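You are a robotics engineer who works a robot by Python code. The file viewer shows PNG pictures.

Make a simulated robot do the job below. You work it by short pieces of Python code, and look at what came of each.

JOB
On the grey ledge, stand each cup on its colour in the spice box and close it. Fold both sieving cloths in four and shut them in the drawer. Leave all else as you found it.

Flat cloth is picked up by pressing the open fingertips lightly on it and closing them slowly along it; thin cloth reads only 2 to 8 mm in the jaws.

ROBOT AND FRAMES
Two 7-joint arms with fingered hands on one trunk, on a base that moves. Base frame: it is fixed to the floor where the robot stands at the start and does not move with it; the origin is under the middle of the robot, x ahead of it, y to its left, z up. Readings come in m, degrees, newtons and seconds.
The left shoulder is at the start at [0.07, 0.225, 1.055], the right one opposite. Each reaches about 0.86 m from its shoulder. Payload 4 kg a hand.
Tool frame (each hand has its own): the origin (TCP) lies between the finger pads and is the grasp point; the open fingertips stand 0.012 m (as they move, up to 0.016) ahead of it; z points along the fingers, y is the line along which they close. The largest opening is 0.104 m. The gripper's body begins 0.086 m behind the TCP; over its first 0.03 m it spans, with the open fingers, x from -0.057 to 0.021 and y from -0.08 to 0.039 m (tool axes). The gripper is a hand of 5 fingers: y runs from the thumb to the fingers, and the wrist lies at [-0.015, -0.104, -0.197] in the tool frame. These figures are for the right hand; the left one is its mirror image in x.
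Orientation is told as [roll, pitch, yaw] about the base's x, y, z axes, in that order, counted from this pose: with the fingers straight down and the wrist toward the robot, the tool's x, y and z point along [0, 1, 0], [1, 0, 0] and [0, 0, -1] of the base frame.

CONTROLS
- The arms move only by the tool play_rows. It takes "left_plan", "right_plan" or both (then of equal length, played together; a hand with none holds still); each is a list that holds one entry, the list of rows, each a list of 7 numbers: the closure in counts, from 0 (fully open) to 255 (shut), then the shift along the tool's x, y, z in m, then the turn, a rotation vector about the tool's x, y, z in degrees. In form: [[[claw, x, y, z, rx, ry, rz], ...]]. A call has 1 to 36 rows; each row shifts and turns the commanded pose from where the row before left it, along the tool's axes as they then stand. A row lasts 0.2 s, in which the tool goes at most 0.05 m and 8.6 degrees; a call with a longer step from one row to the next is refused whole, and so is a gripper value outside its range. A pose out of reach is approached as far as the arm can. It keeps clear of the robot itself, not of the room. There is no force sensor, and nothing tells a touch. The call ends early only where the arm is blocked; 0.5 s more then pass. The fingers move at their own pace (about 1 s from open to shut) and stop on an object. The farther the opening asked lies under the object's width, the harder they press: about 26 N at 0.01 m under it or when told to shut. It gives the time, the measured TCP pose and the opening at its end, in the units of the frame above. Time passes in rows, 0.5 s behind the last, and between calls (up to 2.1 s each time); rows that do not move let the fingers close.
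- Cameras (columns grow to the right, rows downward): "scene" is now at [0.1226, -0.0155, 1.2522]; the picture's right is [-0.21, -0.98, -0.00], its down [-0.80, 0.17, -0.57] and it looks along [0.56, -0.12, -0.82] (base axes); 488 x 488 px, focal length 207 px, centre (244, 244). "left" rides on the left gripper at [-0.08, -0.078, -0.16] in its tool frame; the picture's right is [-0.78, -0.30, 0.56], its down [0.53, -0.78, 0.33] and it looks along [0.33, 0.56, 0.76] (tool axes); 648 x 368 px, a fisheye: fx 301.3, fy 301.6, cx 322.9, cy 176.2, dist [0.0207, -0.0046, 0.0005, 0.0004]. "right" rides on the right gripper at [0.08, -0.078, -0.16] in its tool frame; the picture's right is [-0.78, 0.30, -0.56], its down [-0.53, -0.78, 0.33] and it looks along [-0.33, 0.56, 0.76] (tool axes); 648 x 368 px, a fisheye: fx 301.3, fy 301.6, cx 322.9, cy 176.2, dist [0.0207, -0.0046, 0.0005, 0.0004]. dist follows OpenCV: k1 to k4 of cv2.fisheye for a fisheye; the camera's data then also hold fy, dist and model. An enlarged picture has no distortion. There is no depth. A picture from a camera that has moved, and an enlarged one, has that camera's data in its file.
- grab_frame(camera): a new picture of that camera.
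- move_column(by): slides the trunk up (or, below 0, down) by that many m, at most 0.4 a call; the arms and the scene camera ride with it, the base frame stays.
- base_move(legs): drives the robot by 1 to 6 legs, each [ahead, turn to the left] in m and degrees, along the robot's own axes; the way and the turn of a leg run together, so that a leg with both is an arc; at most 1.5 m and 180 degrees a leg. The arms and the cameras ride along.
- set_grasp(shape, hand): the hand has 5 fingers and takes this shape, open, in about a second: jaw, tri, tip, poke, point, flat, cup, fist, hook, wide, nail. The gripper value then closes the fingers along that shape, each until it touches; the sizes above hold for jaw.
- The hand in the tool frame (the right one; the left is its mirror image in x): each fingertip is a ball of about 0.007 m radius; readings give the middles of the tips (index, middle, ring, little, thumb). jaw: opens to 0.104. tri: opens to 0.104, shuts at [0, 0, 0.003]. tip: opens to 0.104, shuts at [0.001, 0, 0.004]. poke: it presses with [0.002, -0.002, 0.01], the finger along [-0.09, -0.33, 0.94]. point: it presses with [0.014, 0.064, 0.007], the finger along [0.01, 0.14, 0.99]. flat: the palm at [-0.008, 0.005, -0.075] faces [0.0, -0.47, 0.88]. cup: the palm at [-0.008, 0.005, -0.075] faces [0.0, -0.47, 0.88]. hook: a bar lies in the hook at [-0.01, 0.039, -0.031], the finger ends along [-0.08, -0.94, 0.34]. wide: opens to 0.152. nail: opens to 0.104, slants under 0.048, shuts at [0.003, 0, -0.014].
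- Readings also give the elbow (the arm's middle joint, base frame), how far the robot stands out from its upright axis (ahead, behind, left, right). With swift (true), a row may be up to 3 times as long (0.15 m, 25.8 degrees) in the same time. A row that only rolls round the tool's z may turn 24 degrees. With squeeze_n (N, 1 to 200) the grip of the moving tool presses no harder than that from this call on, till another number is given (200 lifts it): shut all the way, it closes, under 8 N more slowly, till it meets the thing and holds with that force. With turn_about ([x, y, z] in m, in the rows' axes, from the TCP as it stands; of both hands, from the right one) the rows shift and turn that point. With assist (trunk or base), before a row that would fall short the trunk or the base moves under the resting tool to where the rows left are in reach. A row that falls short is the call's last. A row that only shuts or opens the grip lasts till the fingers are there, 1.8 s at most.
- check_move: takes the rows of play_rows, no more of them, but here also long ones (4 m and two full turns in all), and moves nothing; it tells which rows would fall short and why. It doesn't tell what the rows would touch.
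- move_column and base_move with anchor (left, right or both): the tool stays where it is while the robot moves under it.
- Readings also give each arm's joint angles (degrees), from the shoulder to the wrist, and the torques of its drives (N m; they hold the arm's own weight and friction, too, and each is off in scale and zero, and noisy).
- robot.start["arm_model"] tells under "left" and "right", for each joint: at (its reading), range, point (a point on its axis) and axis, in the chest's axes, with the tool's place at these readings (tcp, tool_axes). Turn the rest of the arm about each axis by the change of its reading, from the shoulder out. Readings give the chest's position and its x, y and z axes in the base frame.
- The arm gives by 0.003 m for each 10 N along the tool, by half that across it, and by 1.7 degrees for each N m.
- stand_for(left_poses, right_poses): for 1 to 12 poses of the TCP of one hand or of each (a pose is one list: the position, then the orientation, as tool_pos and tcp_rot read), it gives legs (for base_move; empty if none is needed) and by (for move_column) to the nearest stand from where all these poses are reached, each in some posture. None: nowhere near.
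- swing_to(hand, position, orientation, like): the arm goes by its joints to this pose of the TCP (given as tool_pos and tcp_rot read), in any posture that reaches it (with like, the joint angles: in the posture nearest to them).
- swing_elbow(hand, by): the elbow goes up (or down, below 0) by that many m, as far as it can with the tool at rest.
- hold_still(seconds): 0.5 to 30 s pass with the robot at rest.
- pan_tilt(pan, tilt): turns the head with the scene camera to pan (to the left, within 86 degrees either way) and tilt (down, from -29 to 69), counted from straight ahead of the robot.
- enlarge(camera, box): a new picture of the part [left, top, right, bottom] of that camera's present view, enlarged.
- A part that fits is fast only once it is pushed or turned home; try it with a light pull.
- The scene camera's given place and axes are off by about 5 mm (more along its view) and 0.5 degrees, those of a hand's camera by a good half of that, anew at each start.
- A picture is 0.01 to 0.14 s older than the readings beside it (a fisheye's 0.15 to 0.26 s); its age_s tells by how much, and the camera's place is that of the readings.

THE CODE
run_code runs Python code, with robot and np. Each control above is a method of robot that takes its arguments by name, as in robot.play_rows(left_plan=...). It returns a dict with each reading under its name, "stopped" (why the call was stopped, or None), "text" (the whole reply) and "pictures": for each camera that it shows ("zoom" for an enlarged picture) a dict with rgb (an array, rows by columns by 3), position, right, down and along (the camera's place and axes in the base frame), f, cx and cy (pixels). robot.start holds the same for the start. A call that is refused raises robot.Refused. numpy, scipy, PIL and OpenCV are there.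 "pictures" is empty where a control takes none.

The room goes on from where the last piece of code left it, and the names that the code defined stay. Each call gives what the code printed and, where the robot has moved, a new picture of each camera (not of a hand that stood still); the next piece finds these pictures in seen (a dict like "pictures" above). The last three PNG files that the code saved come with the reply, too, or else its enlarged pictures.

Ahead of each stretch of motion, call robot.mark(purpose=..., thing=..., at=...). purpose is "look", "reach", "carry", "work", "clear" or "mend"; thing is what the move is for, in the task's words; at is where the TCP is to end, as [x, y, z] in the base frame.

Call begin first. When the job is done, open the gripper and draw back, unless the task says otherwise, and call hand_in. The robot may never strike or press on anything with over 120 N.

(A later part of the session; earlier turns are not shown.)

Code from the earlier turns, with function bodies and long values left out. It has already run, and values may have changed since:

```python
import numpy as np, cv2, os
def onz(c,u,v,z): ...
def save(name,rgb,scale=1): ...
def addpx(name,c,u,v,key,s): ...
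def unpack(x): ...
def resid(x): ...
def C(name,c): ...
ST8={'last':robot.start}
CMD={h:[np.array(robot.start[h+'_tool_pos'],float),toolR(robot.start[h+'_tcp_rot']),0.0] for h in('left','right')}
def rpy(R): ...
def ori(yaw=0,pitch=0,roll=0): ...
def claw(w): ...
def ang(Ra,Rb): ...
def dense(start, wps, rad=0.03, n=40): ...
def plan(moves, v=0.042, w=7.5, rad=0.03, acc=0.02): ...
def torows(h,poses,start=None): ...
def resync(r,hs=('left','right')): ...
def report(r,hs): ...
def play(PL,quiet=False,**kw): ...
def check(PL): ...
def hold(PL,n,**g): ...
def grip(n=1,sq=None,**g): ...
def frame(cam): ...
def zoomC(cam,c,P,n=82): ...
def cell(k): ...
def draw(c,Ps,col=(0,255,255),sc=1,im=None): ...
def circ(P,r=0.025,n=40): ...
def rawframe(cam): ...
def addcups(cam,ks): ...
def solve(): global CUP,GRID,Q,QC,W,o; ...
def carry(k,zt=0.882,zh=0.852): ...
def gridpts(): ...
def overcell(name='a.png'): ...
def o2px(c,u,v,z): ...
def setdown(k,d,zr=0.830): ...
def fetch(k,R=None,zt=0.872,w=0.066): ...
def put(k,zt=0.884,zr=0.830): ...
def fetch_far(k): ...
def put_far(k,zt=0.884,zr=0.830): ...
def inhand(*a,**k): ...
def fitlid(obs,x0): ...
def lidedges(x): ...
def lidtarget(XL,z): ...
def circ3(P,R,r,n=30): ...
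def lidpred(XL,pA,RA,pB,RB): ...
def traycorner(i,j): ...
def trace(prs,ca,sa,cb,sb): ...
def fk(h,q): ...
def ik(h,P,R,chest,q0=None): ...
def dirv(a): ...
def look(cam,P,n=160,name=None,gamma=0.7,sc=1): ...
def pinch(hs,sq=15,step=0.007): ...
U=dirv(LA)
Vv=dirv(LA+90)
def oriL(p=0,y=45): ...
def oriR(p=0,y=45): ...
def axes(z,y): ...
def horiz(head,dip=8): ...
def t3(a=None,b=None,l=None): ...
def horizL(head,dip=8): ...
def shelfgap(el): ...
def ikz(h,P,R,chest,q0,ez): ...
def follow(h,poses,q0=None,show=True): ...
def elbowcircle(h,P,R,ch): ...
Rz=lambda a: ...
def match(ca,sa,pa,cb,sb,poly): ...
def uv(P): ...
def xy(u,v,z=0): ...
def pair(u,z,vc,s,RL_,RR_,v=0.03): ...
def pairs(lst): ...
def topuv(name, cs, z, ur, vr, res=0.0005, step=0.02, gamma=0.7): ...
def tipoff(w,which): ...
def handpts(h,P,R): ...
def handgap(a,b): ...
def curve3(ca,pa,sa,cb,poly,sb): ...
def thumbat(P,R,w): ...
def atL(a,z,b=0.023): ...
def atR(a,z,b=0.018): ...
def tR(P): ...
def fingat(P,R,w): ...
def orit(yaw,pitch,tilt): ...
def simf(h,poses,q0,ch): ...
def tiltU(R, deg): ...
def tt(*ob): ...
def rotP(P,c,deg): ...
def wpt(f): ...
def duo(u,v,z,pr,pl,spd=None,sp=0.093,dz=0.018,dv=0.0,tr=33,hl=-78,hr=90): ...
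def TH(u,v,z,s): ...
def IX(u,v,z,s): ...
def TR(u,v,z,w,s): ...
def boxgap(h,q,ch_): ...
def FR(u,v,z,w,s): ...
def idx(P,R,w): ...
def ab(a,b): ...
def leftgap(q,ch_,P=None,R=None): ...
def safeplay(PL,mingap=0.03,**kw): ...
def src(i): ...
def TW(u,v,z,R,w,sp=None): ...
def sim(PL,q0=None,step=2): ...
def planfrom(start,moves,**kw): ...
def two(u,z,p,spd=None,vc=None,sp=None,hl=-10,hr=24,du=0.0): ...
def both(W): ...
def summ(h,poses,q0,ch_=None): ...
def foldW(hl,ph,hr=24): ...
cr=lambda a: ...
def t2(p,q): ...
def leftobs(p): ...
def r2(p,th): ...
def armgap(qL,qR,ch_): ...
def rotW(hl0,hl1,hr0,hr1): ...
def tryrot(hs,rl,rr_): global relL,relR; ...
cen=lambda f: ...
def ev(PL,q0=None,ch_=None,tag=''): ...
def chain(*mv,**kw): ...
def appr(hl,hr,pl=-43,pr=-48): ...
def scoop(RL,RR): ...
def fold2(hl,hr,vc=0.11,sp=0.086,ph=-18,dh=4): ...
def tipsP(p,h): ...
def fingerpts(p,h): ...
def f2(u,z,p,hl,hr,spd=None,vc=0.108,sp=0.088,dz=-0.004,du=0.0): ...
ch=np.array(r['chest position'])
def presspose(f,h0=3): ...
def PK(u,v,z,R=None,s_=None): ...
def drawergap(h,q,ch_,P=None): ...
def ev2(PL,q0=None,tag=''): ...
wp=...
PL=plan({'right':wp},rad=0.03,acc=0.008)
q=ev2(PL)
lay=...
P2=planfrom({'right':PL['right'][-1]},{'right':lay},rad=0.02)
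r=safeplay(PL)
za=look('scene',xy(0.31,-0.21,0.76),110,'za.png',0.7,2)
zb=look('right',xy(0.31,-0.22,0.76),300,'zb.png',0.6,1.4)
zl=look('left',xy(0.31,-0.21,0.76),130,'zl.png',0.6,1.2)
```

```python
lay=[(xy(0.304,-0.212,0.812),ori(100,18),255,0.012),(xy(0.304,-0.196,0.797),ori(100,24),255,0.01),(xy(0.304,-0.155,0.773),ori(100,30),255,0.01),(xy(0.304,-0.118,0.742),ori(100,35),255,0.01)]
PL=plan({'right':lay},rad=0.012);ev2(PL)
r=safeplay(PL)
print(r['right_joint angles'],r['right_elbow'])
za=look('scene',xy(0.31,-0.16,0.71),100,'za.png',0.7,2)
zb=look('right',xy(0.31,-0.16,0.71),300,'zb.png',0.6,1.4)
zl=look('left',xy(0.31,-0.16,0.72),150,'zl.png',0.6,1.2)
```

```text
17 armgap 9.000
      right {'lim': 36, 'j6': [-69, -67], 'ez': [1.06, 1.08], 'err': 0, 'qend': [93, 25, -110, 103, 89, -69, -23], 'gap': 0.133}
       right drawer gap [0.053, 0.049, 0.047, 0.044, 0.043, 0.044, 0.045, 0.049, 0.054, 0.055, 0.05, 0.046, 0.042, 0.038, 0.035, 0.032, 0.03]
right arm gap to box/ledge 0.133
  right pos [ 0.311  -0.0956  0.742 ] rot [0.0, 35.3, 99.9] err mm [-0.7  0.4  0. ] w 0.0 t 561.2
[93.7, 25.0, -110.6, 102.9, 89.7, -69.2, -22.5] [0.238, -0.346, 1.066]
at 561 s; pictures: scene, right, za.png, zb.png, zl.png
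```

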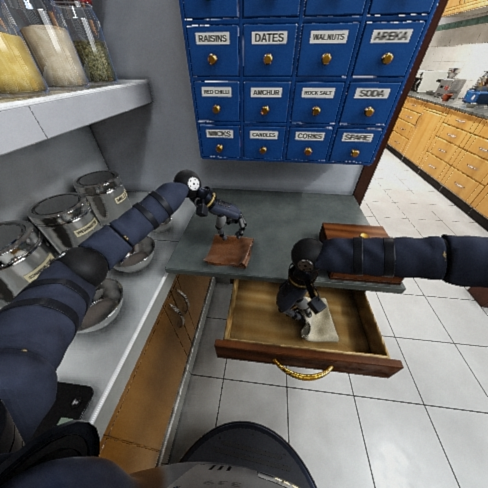

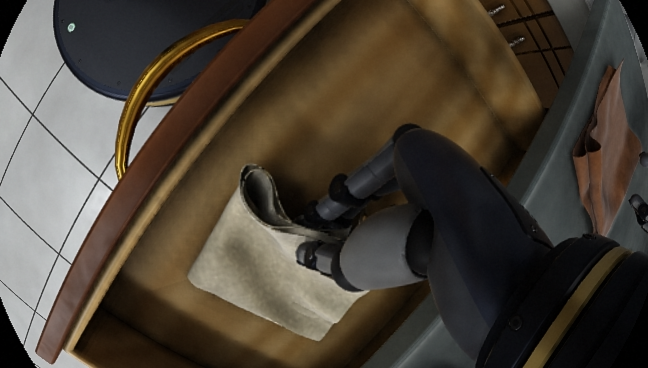

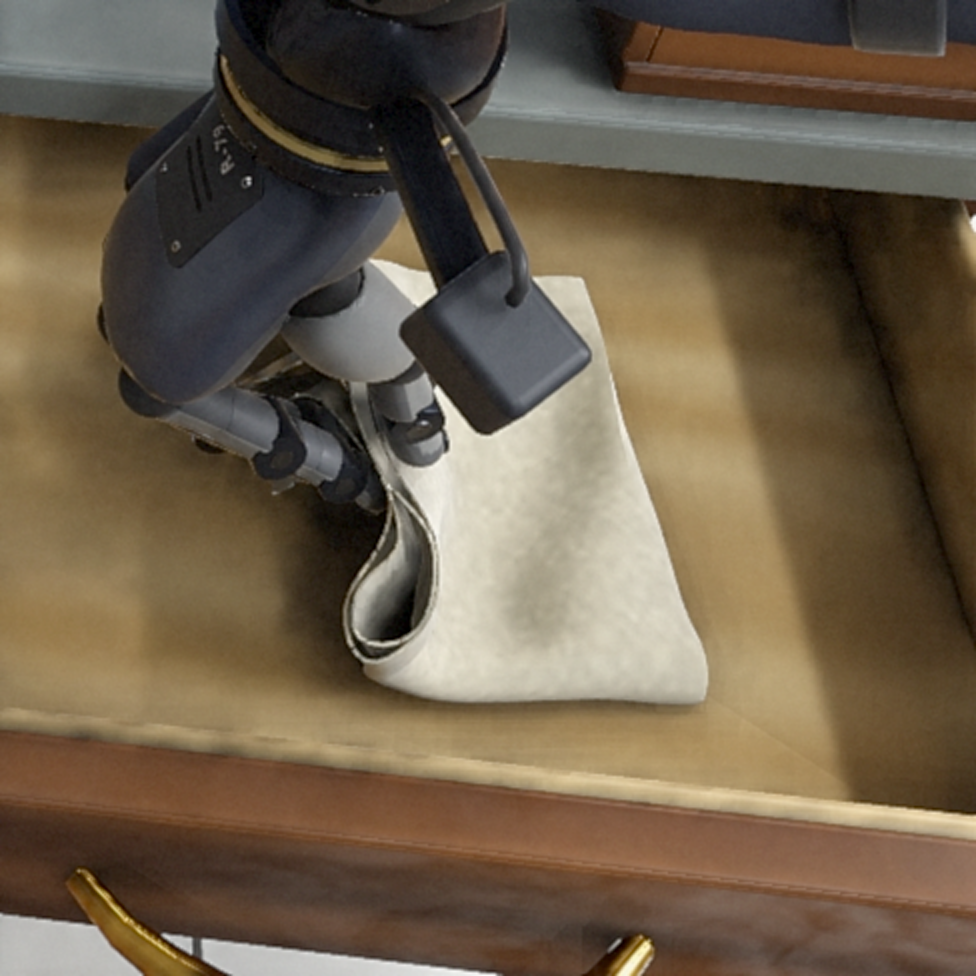

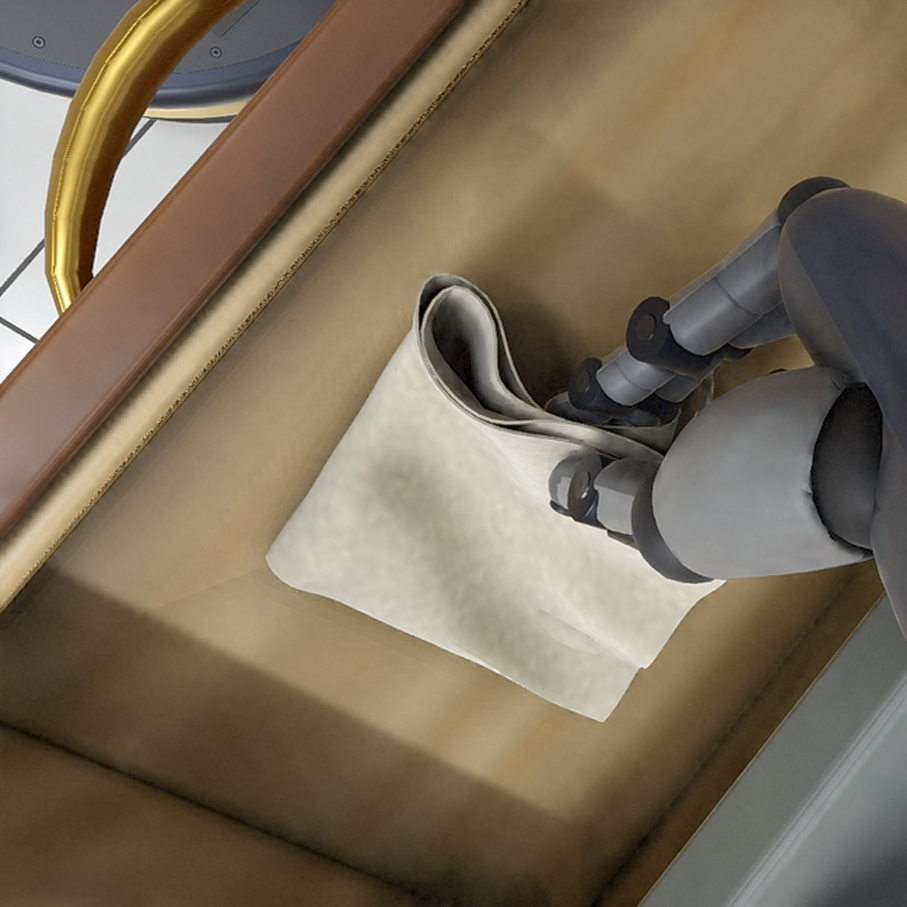

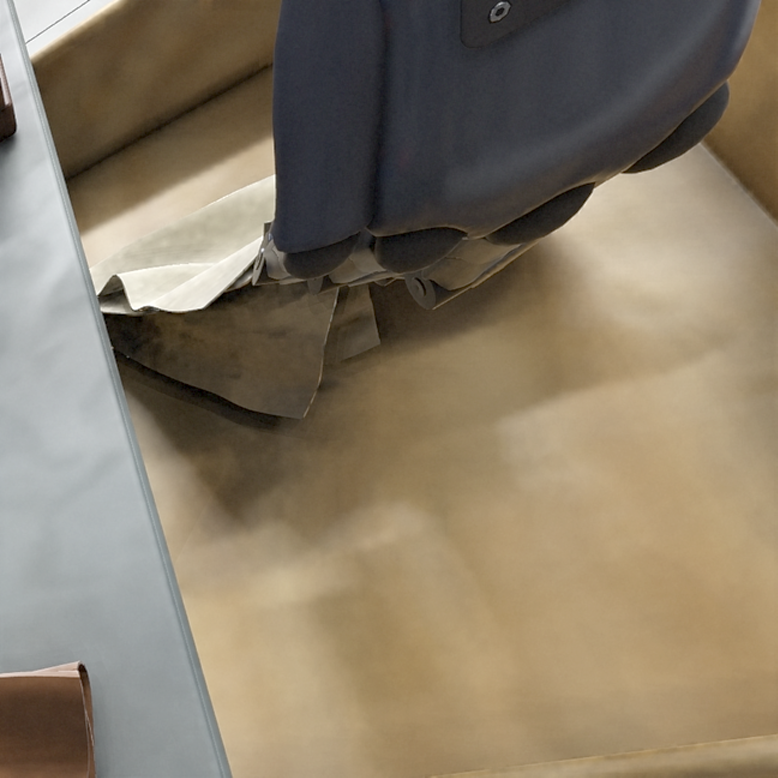

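```python
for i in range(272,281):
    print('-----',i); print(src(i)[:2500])
cS=frame('scene');cR=frame('right');cL=frame('left')
z1=look('scene',xy(0.31,-0.12,0.70),70,'a.png')
save('b.png',255*(cR['rgb']/255.)**0.7,2)
save('c.png',255*(cL['rgb']/255.)**0.7,2)
```

```text
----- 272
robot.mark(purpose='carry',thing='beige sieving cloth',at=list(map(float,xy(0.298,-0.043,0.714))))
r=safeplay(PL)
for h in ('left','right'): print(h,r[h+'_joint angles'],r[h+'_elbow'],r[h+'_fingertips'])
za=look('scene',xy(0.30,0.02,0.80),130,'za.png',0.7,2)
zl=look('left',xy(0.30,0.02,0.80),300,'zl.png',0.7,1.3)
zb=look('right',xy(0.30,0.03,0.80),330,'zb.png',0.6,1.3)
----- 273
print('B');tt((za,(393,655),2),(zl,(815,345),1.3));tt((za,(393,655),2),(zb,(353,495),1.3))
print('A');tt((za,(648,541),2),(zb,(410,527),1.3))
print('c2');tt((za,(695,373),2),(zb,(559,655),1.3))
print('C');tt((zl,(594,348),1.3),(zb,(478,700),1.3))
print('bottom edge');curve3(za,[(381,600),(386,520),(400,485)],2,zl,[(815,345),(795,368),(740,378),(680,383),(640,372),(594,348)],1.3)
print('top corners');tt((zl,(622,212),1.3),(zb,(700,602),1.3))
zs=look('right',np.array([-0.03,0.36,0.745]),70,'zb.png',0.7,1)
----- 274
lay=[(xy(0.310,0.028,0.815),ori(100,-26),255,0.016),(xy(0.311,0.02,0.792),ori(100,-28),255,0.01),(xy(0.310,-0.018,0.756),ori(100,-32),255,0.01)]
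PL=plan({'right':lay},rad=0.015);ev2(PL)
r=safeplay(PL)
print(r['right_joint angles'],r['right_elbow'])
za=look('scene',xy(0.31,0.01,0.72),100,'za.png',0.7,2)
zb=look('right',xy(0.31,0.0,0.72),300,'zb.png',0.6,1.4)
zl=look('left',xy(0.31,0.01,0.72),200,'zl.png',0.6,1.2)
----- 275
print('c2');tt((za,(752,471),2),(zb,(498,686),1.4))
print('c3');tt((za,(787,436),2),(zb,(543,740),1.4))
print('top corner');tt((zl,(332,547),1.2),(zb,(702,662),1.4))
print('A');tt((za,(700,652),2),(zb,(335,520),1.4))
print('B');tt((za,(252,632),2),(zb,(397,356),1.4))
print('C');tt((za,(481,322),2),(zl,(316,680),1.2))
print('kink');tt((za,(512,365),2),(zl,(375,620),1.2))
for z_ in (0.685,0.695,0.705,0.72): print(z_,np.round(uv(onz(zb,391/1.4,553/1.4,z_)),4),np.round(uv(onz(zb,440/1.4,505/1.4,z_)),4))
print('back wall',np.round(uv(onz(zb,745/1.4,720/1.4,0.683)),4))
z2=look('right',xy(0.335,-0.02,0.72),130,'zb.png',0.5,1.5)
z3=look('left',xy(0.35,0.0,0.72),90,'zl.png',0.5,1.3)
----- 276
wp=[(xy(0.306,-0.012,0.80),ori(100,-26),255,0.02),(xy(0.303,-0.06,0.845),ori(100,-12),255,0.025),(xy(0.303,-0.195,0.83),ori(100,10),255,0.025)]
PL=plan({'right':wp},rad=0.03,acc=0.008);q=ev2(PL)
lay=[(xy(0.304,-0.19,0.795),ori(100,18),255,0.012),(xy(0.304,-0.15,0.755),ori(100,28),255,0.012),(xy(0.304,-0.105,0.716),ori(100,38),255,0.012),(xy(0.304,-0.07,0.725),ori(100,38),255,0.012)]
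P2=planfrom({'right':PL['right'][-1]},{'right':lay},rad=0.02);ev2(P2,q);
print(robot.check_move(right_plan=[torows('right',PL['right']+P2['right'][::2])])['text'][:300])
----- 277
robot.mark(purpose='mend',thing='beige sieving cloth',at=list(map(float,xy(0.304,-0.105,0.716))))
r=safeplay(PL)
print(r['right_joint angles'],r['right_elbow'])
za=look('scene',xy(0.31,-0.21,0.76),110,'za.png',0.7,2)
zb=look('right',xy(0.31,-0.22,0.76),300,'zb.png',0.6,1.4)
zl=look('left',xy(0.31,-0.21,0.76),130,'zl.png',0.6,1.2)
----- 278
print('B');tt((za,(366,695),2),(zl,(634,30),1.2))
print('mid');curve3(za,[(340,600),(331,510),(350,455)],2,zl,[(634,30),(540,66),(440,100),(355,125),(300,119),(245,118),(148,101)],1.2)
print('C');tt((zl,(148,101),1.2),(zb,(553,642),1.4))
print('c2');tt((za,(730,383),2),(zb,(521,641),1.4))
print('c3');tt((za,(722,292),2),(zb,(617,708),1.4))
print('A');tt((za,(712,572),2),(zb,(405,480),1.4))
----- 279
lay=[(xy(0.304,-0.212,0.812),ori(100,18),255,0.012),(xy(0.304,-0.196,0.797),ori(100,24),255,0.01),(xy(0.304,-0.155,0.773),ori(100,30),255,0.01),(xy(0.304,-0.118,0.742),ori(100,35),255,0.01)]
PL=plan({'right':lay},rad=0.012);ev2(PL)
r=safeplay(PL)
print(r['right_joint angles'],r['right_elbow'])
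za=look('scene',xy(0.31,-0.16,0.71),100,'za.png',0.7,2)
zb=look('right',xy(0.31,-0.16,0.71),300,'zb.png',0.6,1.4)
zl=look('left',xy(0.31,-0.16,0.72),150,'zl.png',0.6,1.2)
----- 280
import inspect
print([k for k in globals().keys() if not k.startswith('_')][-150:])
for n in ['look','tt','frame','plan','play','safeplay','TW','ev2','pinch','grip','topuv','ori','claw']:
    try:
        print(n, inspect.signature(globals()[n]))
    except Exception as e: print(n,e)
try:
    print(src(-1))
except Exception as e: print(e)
at 561 s; pictures: a.png, b.png, c.png
```

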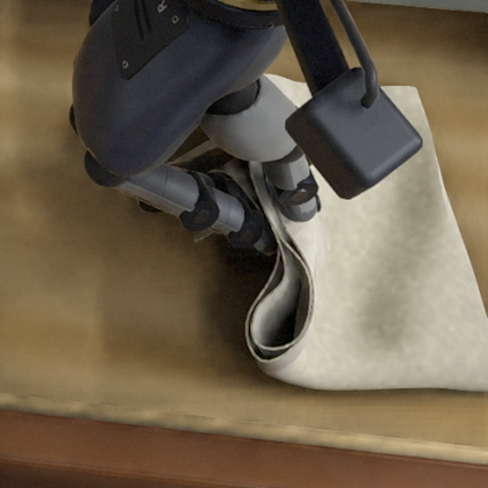

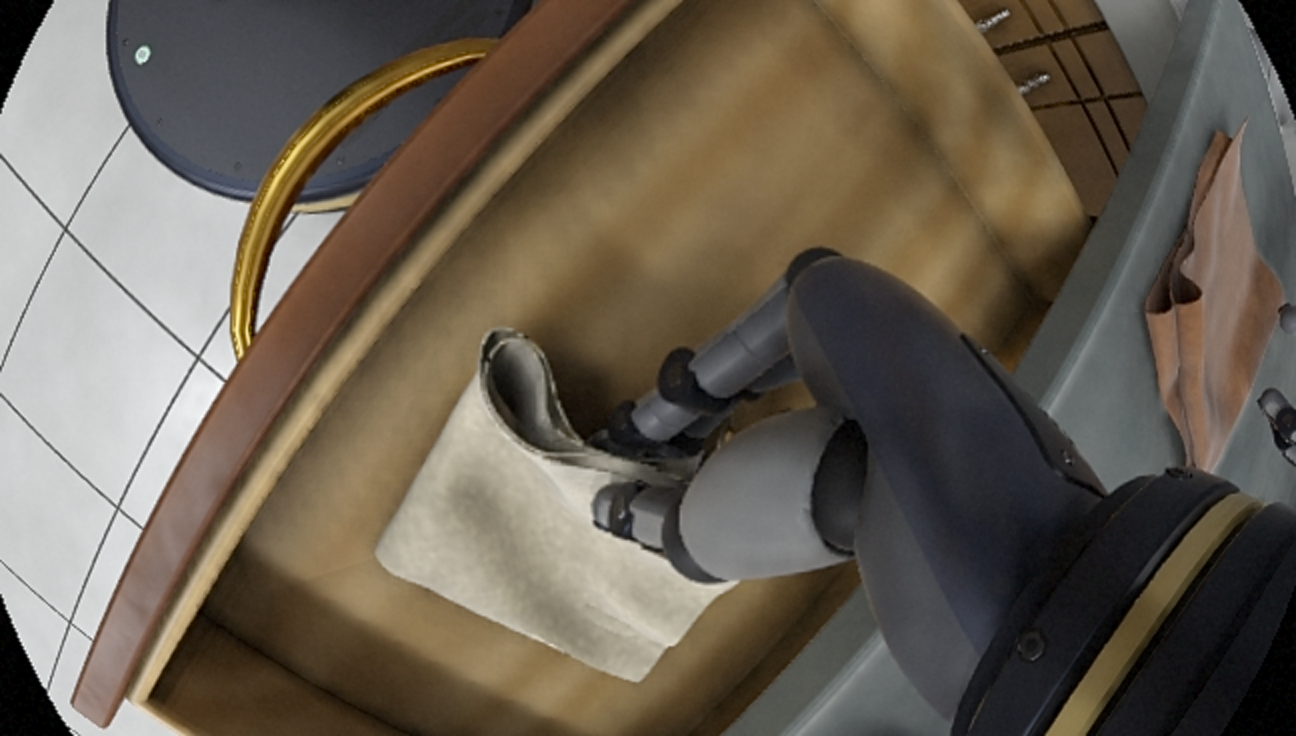

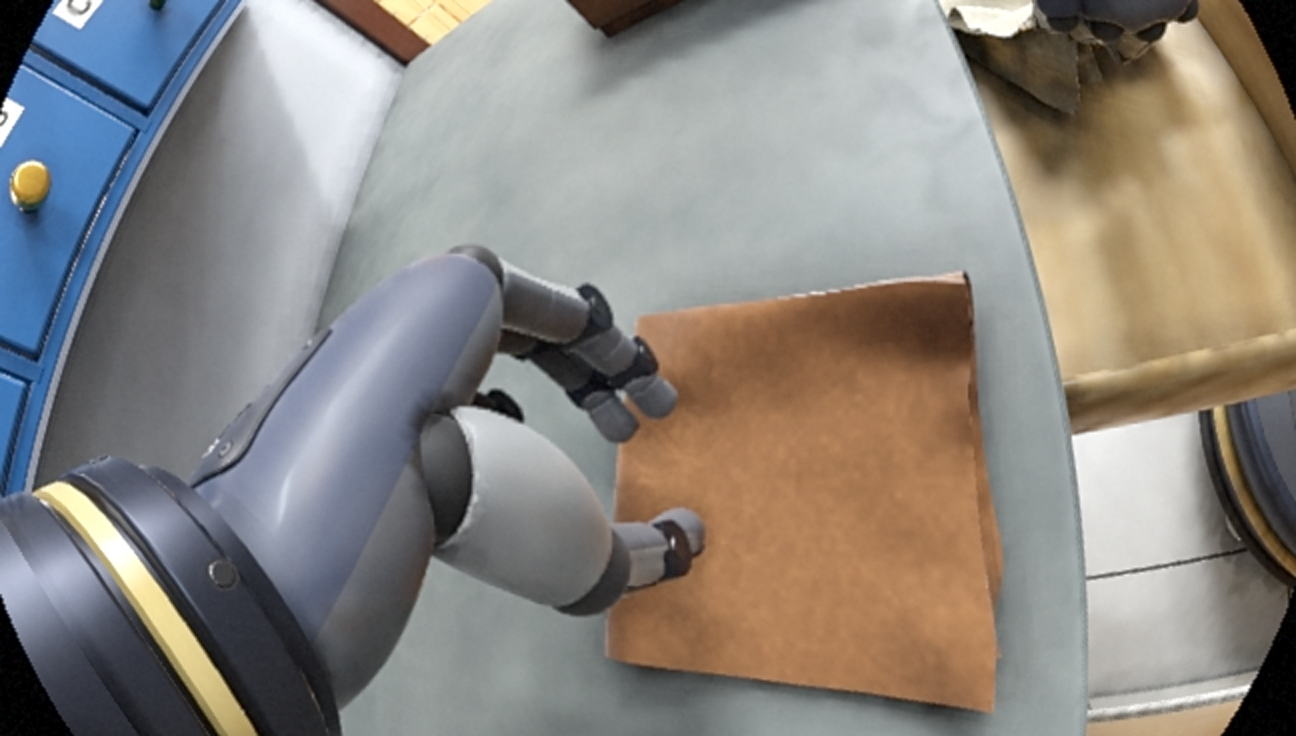

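```python
zl=look('left',xy(0.34,-0.11,0.71),90,'zl.png',0.5,1.6)
za=look('scene',xy(0.33,-0.10,0.70),60,'za.png',0.5,2)
zb=look('right',xy(0.33,-0.10,0.70),200,'zb.png',0.5,1.5)
r=ST8['last'];print(r['right_fingertips'],r['right_joint angles']);print(uv(CMD['right'][0]),CMD['right'][0])
```

```text
[[0.0104, 0.0037, 0.0039], [-0.0065, 0.0031, 0.0048], [-0.0259, -0.0045, -0.0655], [-0.0368, -0.0042, -0.0703], [0.0002, -0.0118, 0.0035]] [93.7, 25.0, -110.6, 102.9, 89.7, -69.2, -22.5]
[ 0.304 -0.118] [ 0.3117 -0.096   0.742 ]
at 561 s; pictures: zl.png, za.png, zb.png
```

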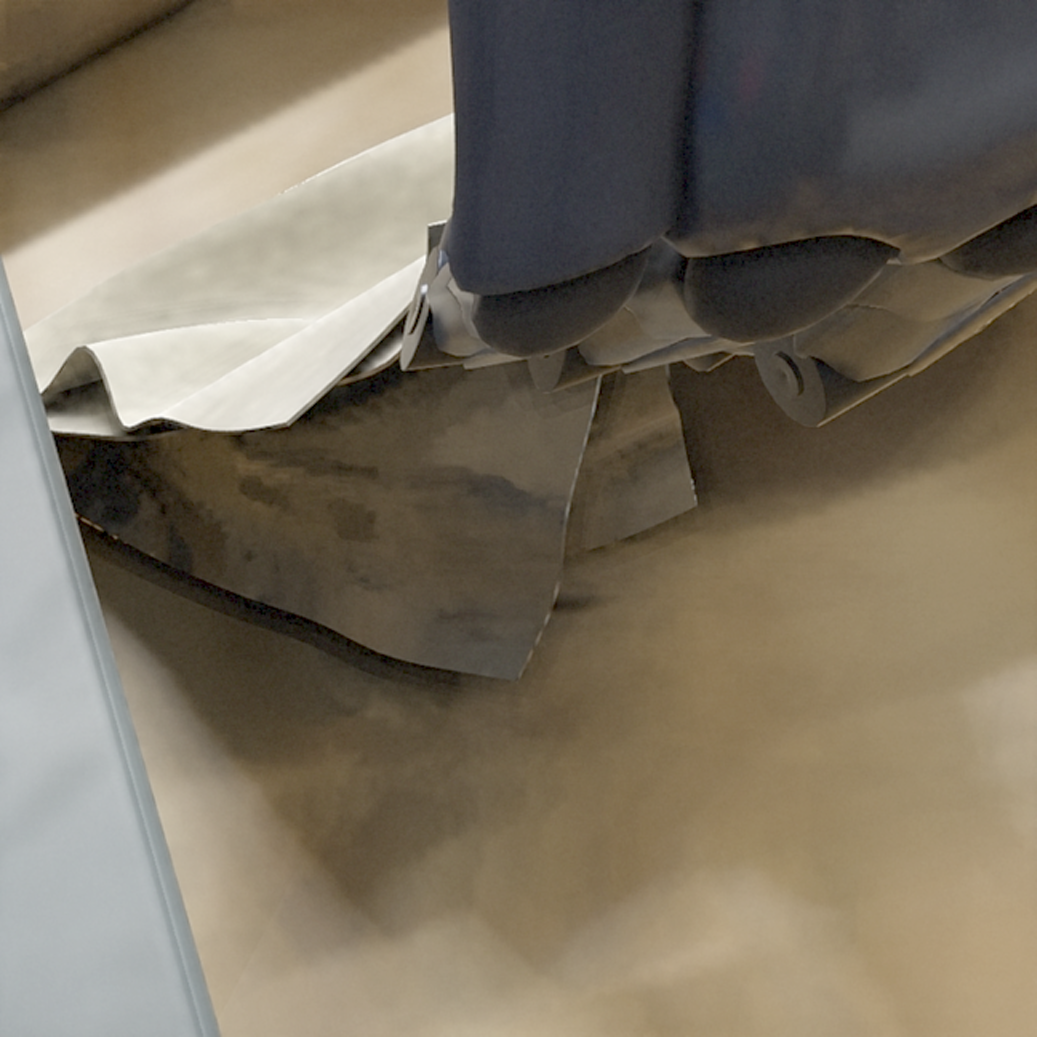

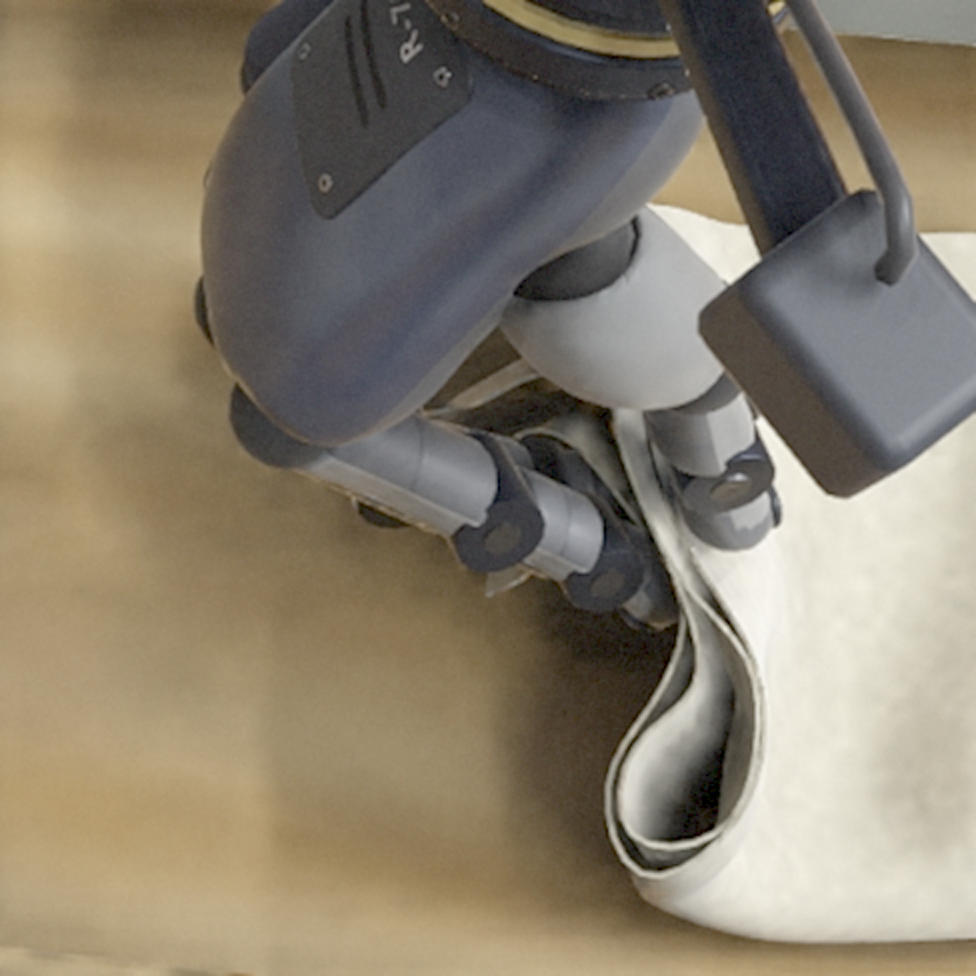

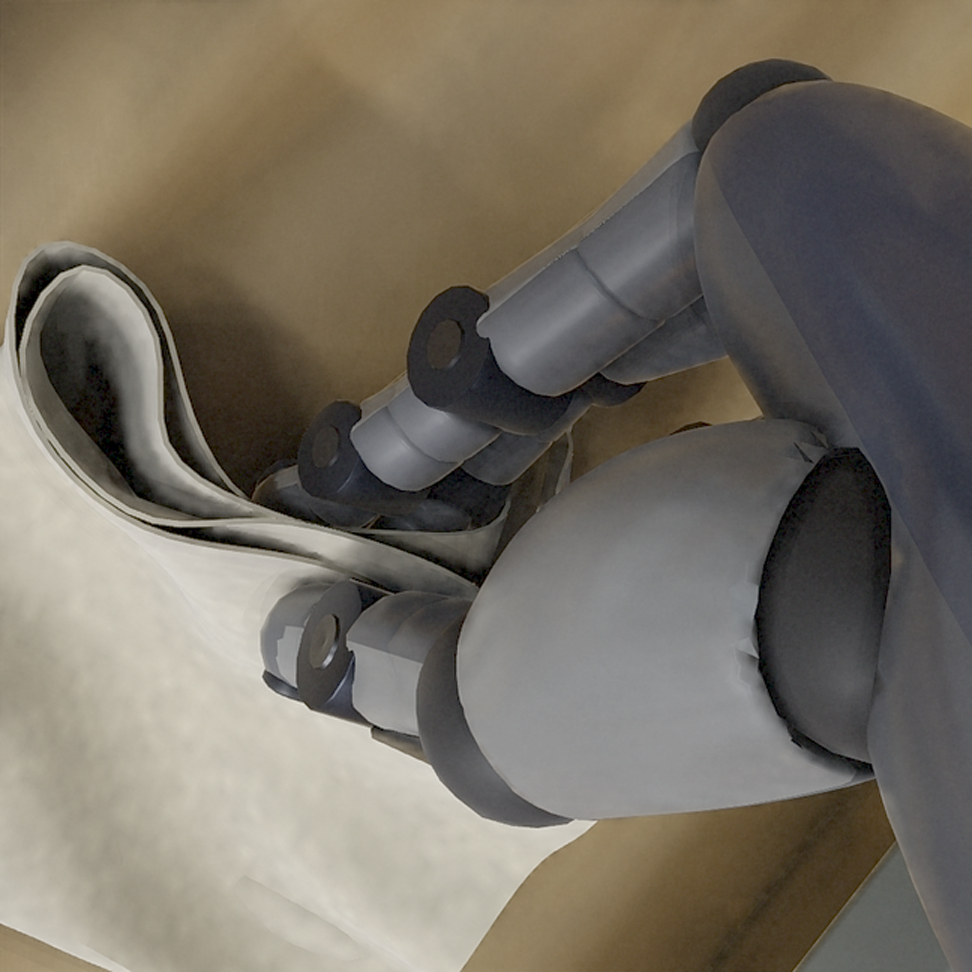

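```python
tt((za,(487,597),2),(zl,(697,505),1.6))
tt((za,(487,597),2),(zl,(520,680),1.6))
for nm,p in (('c2',(520,680)),('c3',(697,505)),('edge1',(80,515)),('edge2',(300,615)),('top corner',(290,425)),('hem up',(598,380)),('c3 hem',(668,370))):
    print(nm,[ (z_,np.round(uv(onz(zl,p[0]/1.6,p[1]/1.6,z_)),3).tolist()) for z_ in (0.685,0.695,0.705,0.72,0.735)])
print(zl['position'],uv(np.array(zl['position'])))
print('spine loop');tt((za,(640,860),2),(zb,(40,248),1.5))
print('A');print(np.round(uv(onz(cR,378/2,555/2,0.688)),3),np.round(uv(onz(cR,640/2,680/2,0.688)),3))
```

```text
[ 0.3067 -0.098 ] 0.7015 [0.0011, 0.0011]
[ 0.3243 -0.1038] 0.6686 [0.0019, 0.0019]
c2 [(0.685, [0.328, -0.088]), (0.695, [0.331, -0.08]), (0.705, [0.334, -0.072]), (0.72, [0.338, -0.06]), (0.735, [0.342, -0.048])]
c3 [(0.685, [0.3, -0.112]), (0.695, [0.304, -0.103]), (0.705, [0.308, -0.094]), (0.72, [0.313, -0.08]), (0.735, [0.319, -0.067])]
edge1 [(0.685, [0.38, -0.167]), (0.695, [0.381, -0.156]), (0.705, [0.382, -0.146]), (0.72, [0.384, -0.129]), (0.735, [0.385, -0.113])]
edge2 [(0.685, [0.352, -0.12]), (0.695, [0.354, -0.111]), (0.705, [0.356, -0.102]), (0.72, [0.359, -0.088]), (0.735, [0.362, -0.074])]
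top corner [(0.685, [0.345, -0.167]), (0.695, [0.347, -0.156]), (0.705, [0.349, -0.146]), (0.72, [0.352, -0.129]), (0.735, [0.356, -0.113])]
hem up [(0.685, [0.304, -0.147]), (0.695, [0.308, -0.137]), (0.705, [0.311, -0.127]), (0.72, [0.317, -0.112]), (0.735, [0.322, -0.096])]
c3 hem [(0.685, [0.296, -0.143]), (0.695, [0.3, -0.133]), (0.705, [0.304, -0.123]), (0.72, [0.31, -0.108]), (0.735, [0.315, -0.093])]
[0.3993 0.1854 0.9845] [0.4116 0.1564]
spine loop
[ 0.2389 -0.1109] 0.7509 [0.0007, 0.0007]
A
[ 0.266 -0.22 ] [ 0.405 -0.209]
at 561 s; pictures: none, as the robot has not moved
```

```python
lay=[(xy(0.287,-0.121,0.723),ori(97,35),255,0.008)]
PL=plan({'right':lay},rad=0.012);q=ev2(PL)
lay2=[(xy(0.293,-0.10,0.708),ori(98,38),255,0.008)]
P2=planfrom({'right':PL['right'][-1]},{'right':lay2});ev2(P2,q)
A,ra=handpts('right',lay2[0][0],lay2[0][1]);print(np.round(np.c_[A[:,:2]@U[:2],A[:,:2]@Vv[:2],A[:,2],ra],3))
```

```text
4 armgap 9.000
      right {'lim': 35, 'j6': [-68, -67], 'ez': [1.06, 1.06], 'err': 0, 'qend': [92, 26, -112, 105, 87, -67, -17], 'gap': 0.128}
       right drawer gap [0.033, 0.036, 0.04, 0.043]
 4 armgap 9.000
      right {'lim': 34, 'j6': [-68, -67], 'ez': [1.05, 1.05], 'err': 0, 'qend': [90, 20, -113, 100, 86, -68, -16], 'gap': 0.125}
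       right drawer gap [0.042, 0.041, 0.039, 0.038]
[[ 0.293 -0.1    0.708  0.02 ]
 [ 0.29  -0.054  0.71   0.025]
 [ 0.294 -0.109  0.753  0.02 ]
 [ 0.303 -0.033  0.752  0.03 ]
 [ 0.33  -0.054  0.763  0.025]
 [ 0.293 -0.093  0.798  0.025]
 [ 0.307 -0.047  0.807  0.042]
 [ 0.305 -0.054  0.863  0.045]
 [ 0.305 -0.06   0.927  0.05 ]
 [ 0.211 -0.068  0.882  0.035]
 [ 0.25  -0.062  0.898  0.02 ]]
at 561 s; pictures: none, as the robot has not moved
```

```python
robot.mark(purpose='carry',thing='beige sieving cloth',at=list(map(float,xy(0.293,-0.10,0.708))))
r=safeplay(PL)
za=look('scene',xy(0.32,-0.12,0.70),70,'za.png',0.5,2)
zl=look('left',xy(0.34,-0.11,0.70),90,'zl.png',0.5,1.6)
zb=look('right',xy(0.31,-0.13,0.70),300,'zb.png',0.5,1.4)
```

```text
right arm gap to box/ledge 0.128
  right pos [ 0.2943 -0.1003  0.7232] rot [-0.1, 35.3, 97.2] err mm [-0.6 -0.1  0.2] w 0.0 t 562.5
at 563 s; pictures: scene, right, za.png, zl.png, zb.png
```

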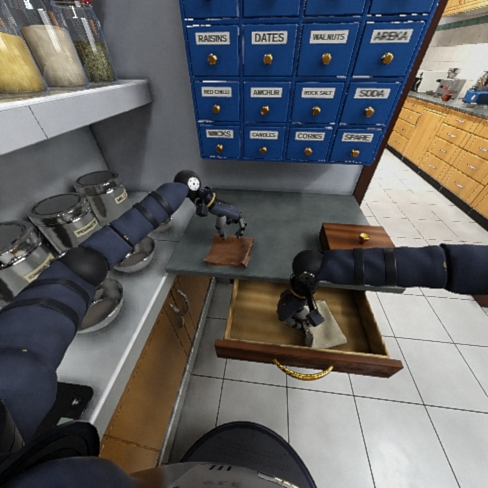

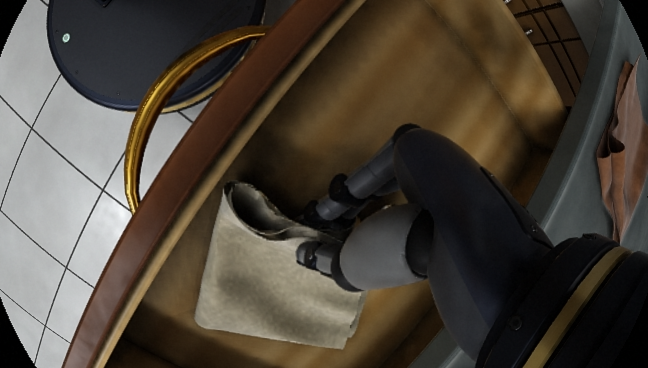

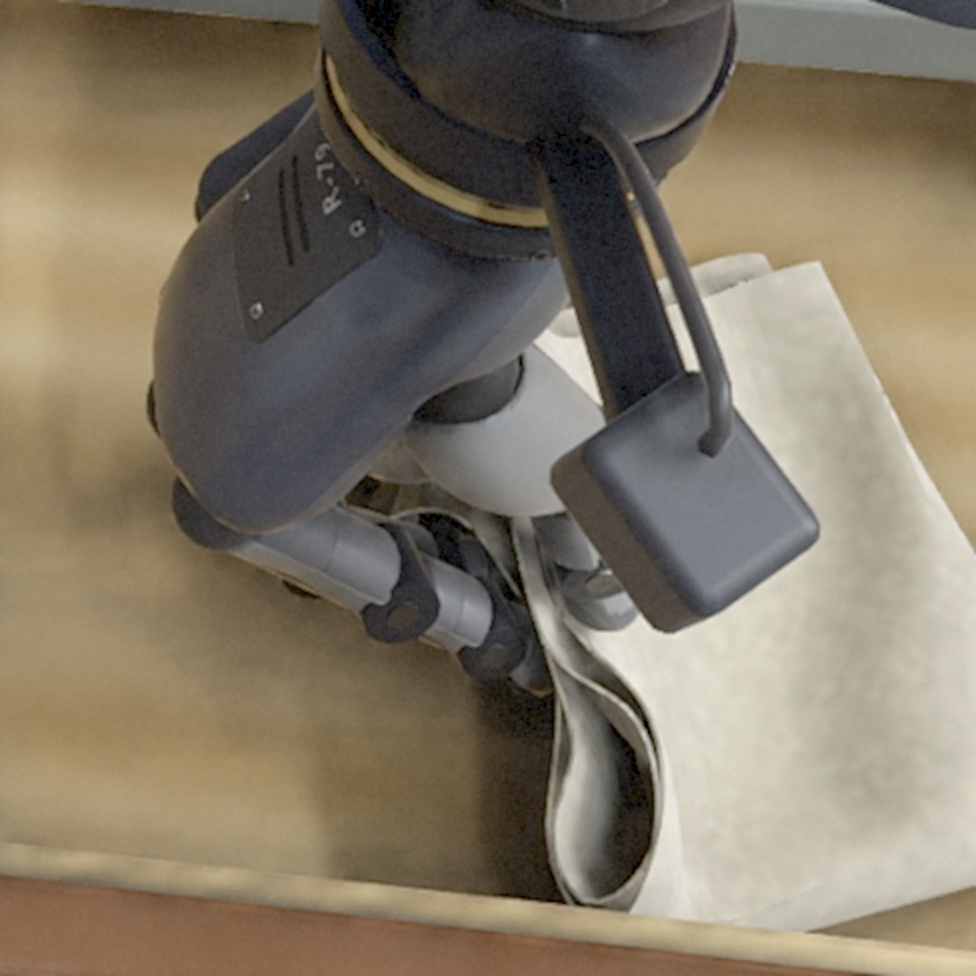

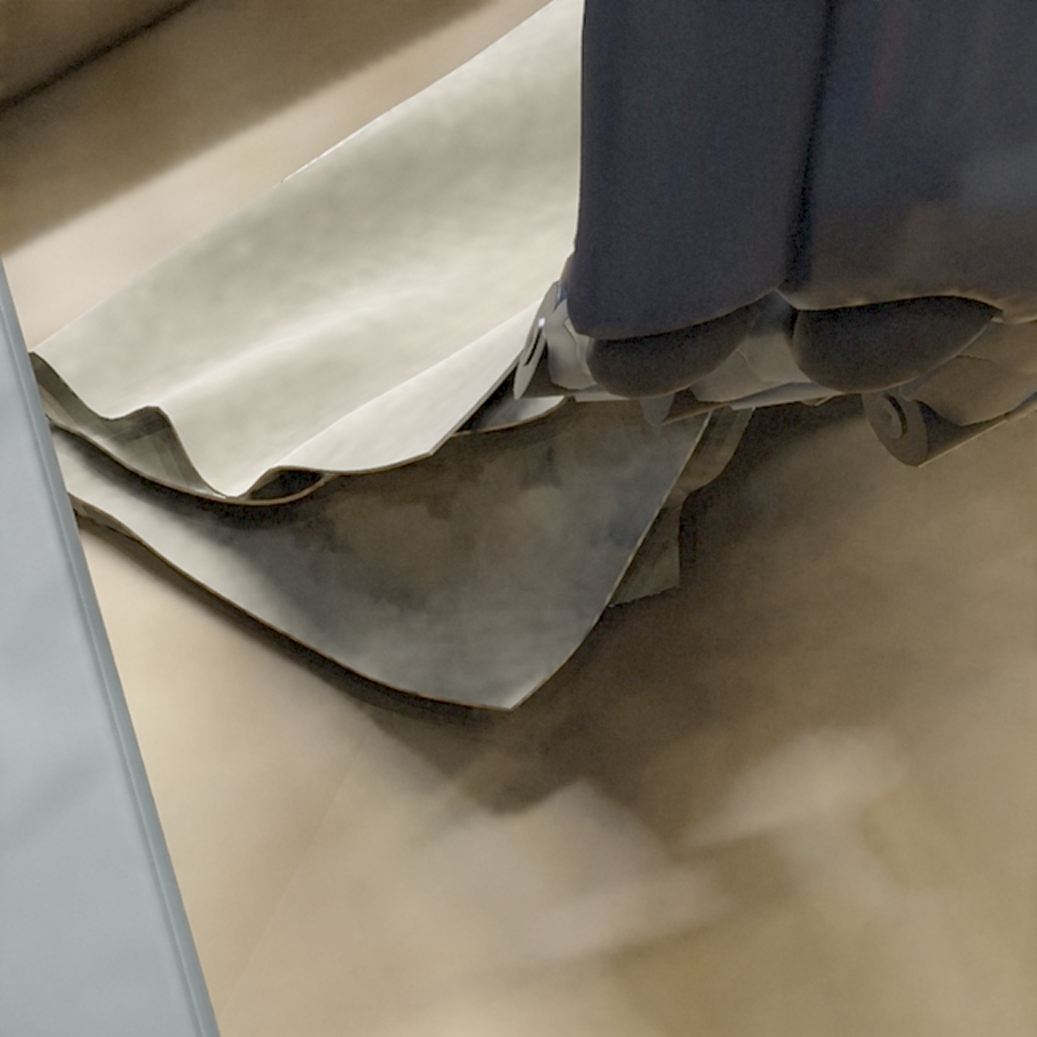

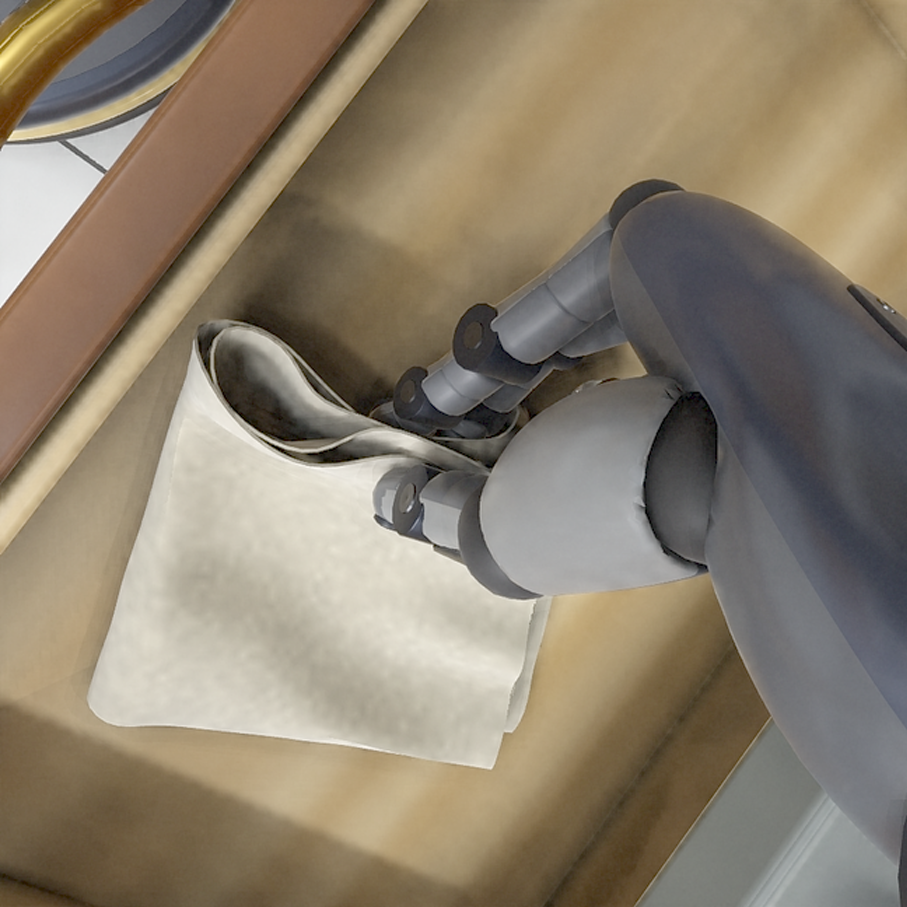

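```python
z1=look('left',xy(0.305,-0.105,0.695),44,'zl.png',0.4,2)
z2=look('scene',xy(0.31,-0.10,0.70),34,'za.png',0.4,2)
for nm,p in (('c2',(512,708)),('c3',(680,588)),('kink',(682,505)),('bulge',(740,450)),('edge1',(80,505)),('top corner',(432,455))):
    print(nm,[ (z_,np.round(uv(onz(zl,p[0]/1.6,p[1]/1.6,z_)),3).tolist()) for z_ in (0.685,0.695,0.705,0.72)])
for p in ((90,710),(492,768),(515,732)): print(np.round(uv(onz(zb,p[0]/1.4,p[1]/1.4,0.688)),3))
```

```text
c2 [(0.685, [0.33, -0.083]), (0.695, [0.333, -0.075]), (0.705, [0.336, -0.067]), (0.72, [0.34, -0.055])]
c3 [(0.685, [0.306, -0.096]), (0.695, [0.31, -0.087]), (0.705, [0.313, -0.079]), (0.72, [0.318, -0.066])]
kink [(0.685, [0.302, -0.113]), (0.695, [0.305, -0.104]), (0.705, [0.309, -0.095]), (0.72, [0.315, -0.081])]
bulge [(0.685, [0.293, -0.12]), (0.695, [0.297, -0.11]), (0.705, [0.301, -0.101]), (0.72, [0.307, -0.087])]
edge1 [(0.685, [0.38, -0.17]), (0.695, [0.381, -0.159]), (0.705, [0.382, -0.148]), (0.72, [0.383, -0.132])]
top corner [(0.685, [0.328, -0.145]), (0.695, [0.33, -0.135]), (0.705, [0.333, -0.125]), (0.72, [0.337, -0.11])]
[ 0.266 -0.245]
[ 0.398 -0.206]
[ 0.396 -0.191]
at 563 s; pictures: zl.png, za.png
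```

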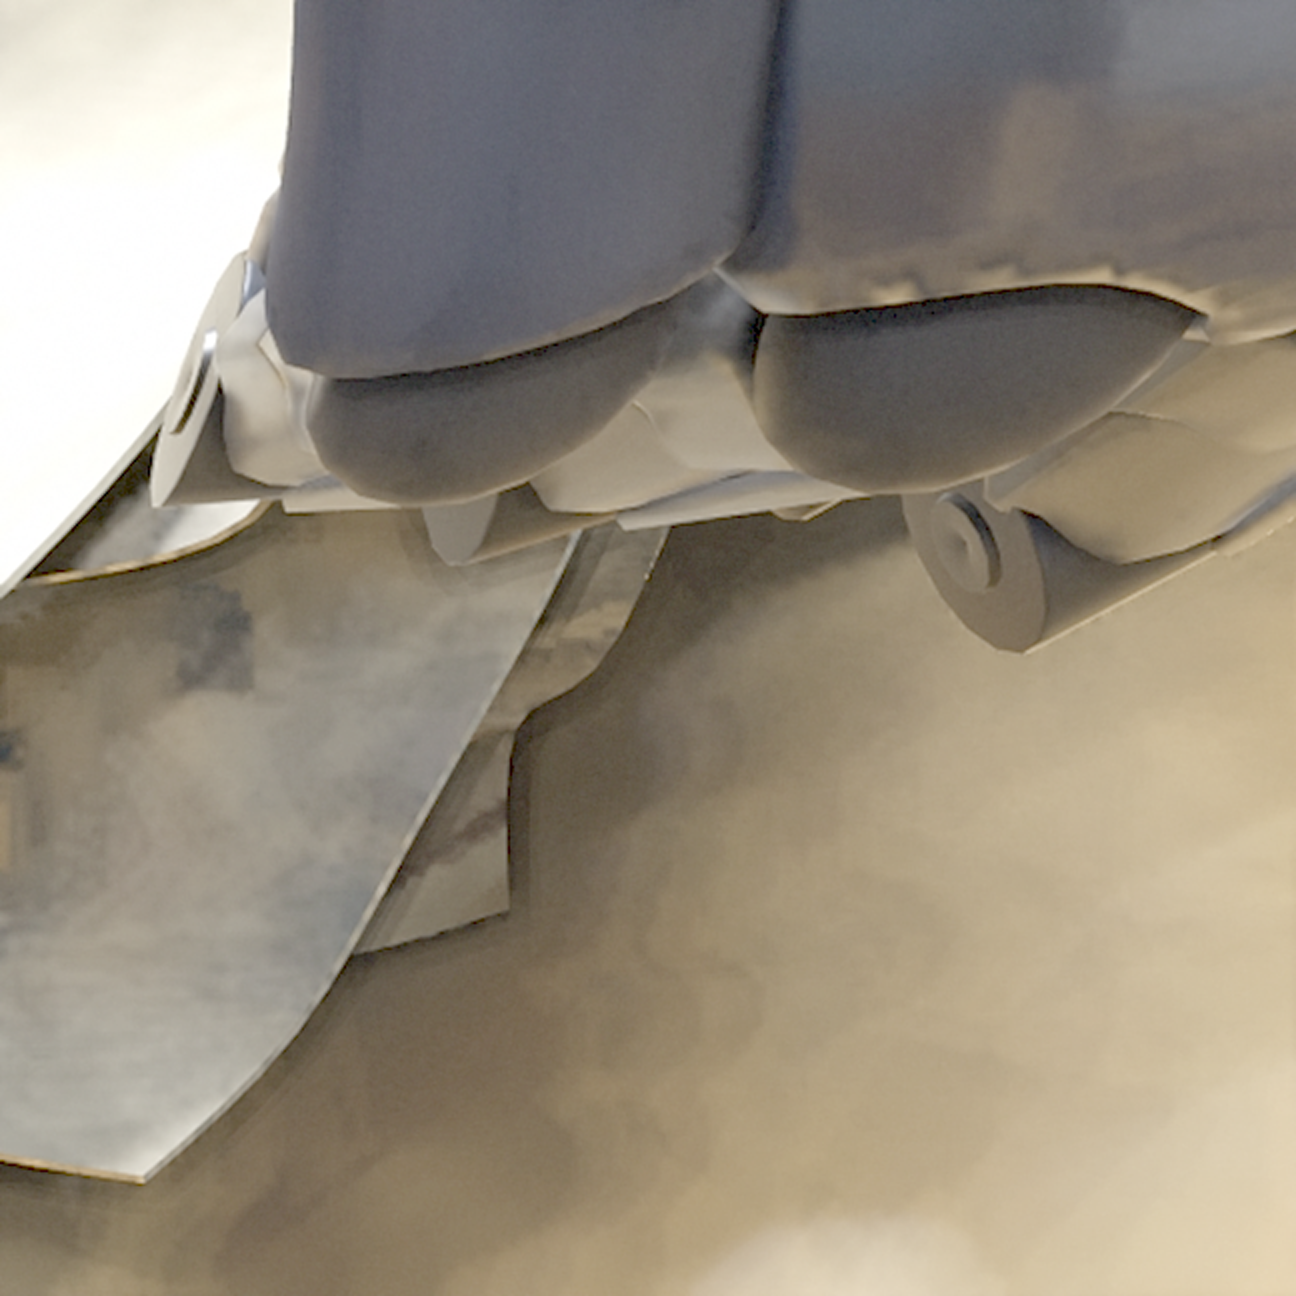

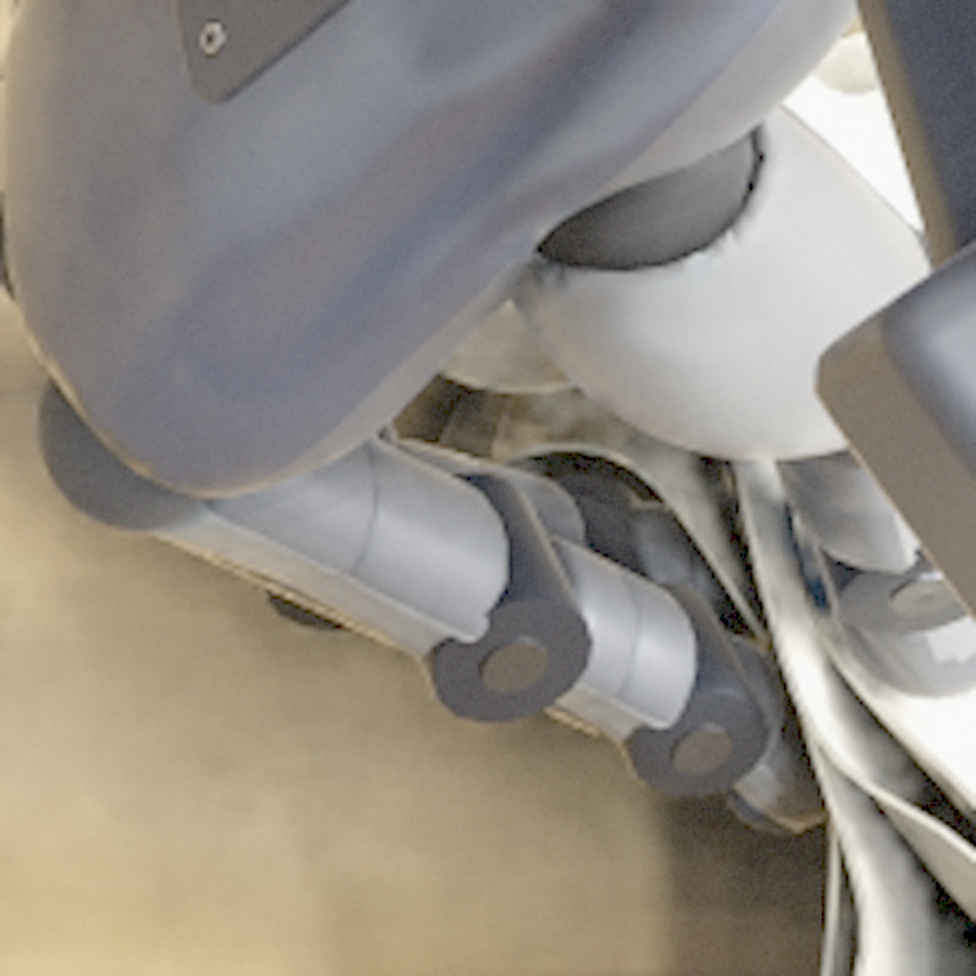

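```python
cyc=[(xy(0.296,-0.113,0.754),ori(99,33),255,0.014),(xy(0.326,-0.088,0.754),ori(101,34),255,0.014),(xy(0.322,-0.090,0.727),ori(101,36),255,0.009),(xy(0.305,-0.100,0.716),ori(101,38),255,0.008),(xy(0.284,-0.110,0.708),ori(101,40),255,0.008)]
PL=plan({'right':cyc},rad=0.008);q=ev2(PL)
print(min(drawergap('right',x,ch) for x in summ('right',PL['right'],ST8['last']['right_joint angles'])[1]))
```

```text
14 armgap 9.000
      right {'lim': 33, 'j6': [-70, -68], 'ez': [1.05, 1.07], 'err': 0, 'qend': [91, 20, -114, 103, 84, -69, -17], 'gap': 0.127}
       right drawer gap [0.041, 0.04, 0.035, 0.027, 0.018, 0.012, 0.011, 0.013, 0.018, 0.024, 0.03, 0.037, 0.04, 0.036]
0.010643275723717843
at 563 s; pictures: none, as the robot has not moved
```

```python
robot.mark(purpose='mend',thing='beige sieving cloth',at=list(map(float,xy(0.284,-0.110,0.708))))
r=safeplay(PL)
za=look('scene',xy(0.32,-0.12,0.70),70,'za.png',0.5,2)
zl=look('left',xy(0.335,-0.10,0.695),90,'zl.png',0.5,1.6)
zb=look('right',xy(0.31,-0.13,0.70),300,'zb.png',0.5,1.4)
```

```text
right arm gap to box/ledge 0.127
  right pos [ 0.2899 -0.089   0.7074] rot [0.1, 40.2, 101.0] err mm [-1.2  0.4 -0.6] w 0.0 t 565.8
at 566 s; pictures: scene, right, za.png, zl.png, zb.png
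```

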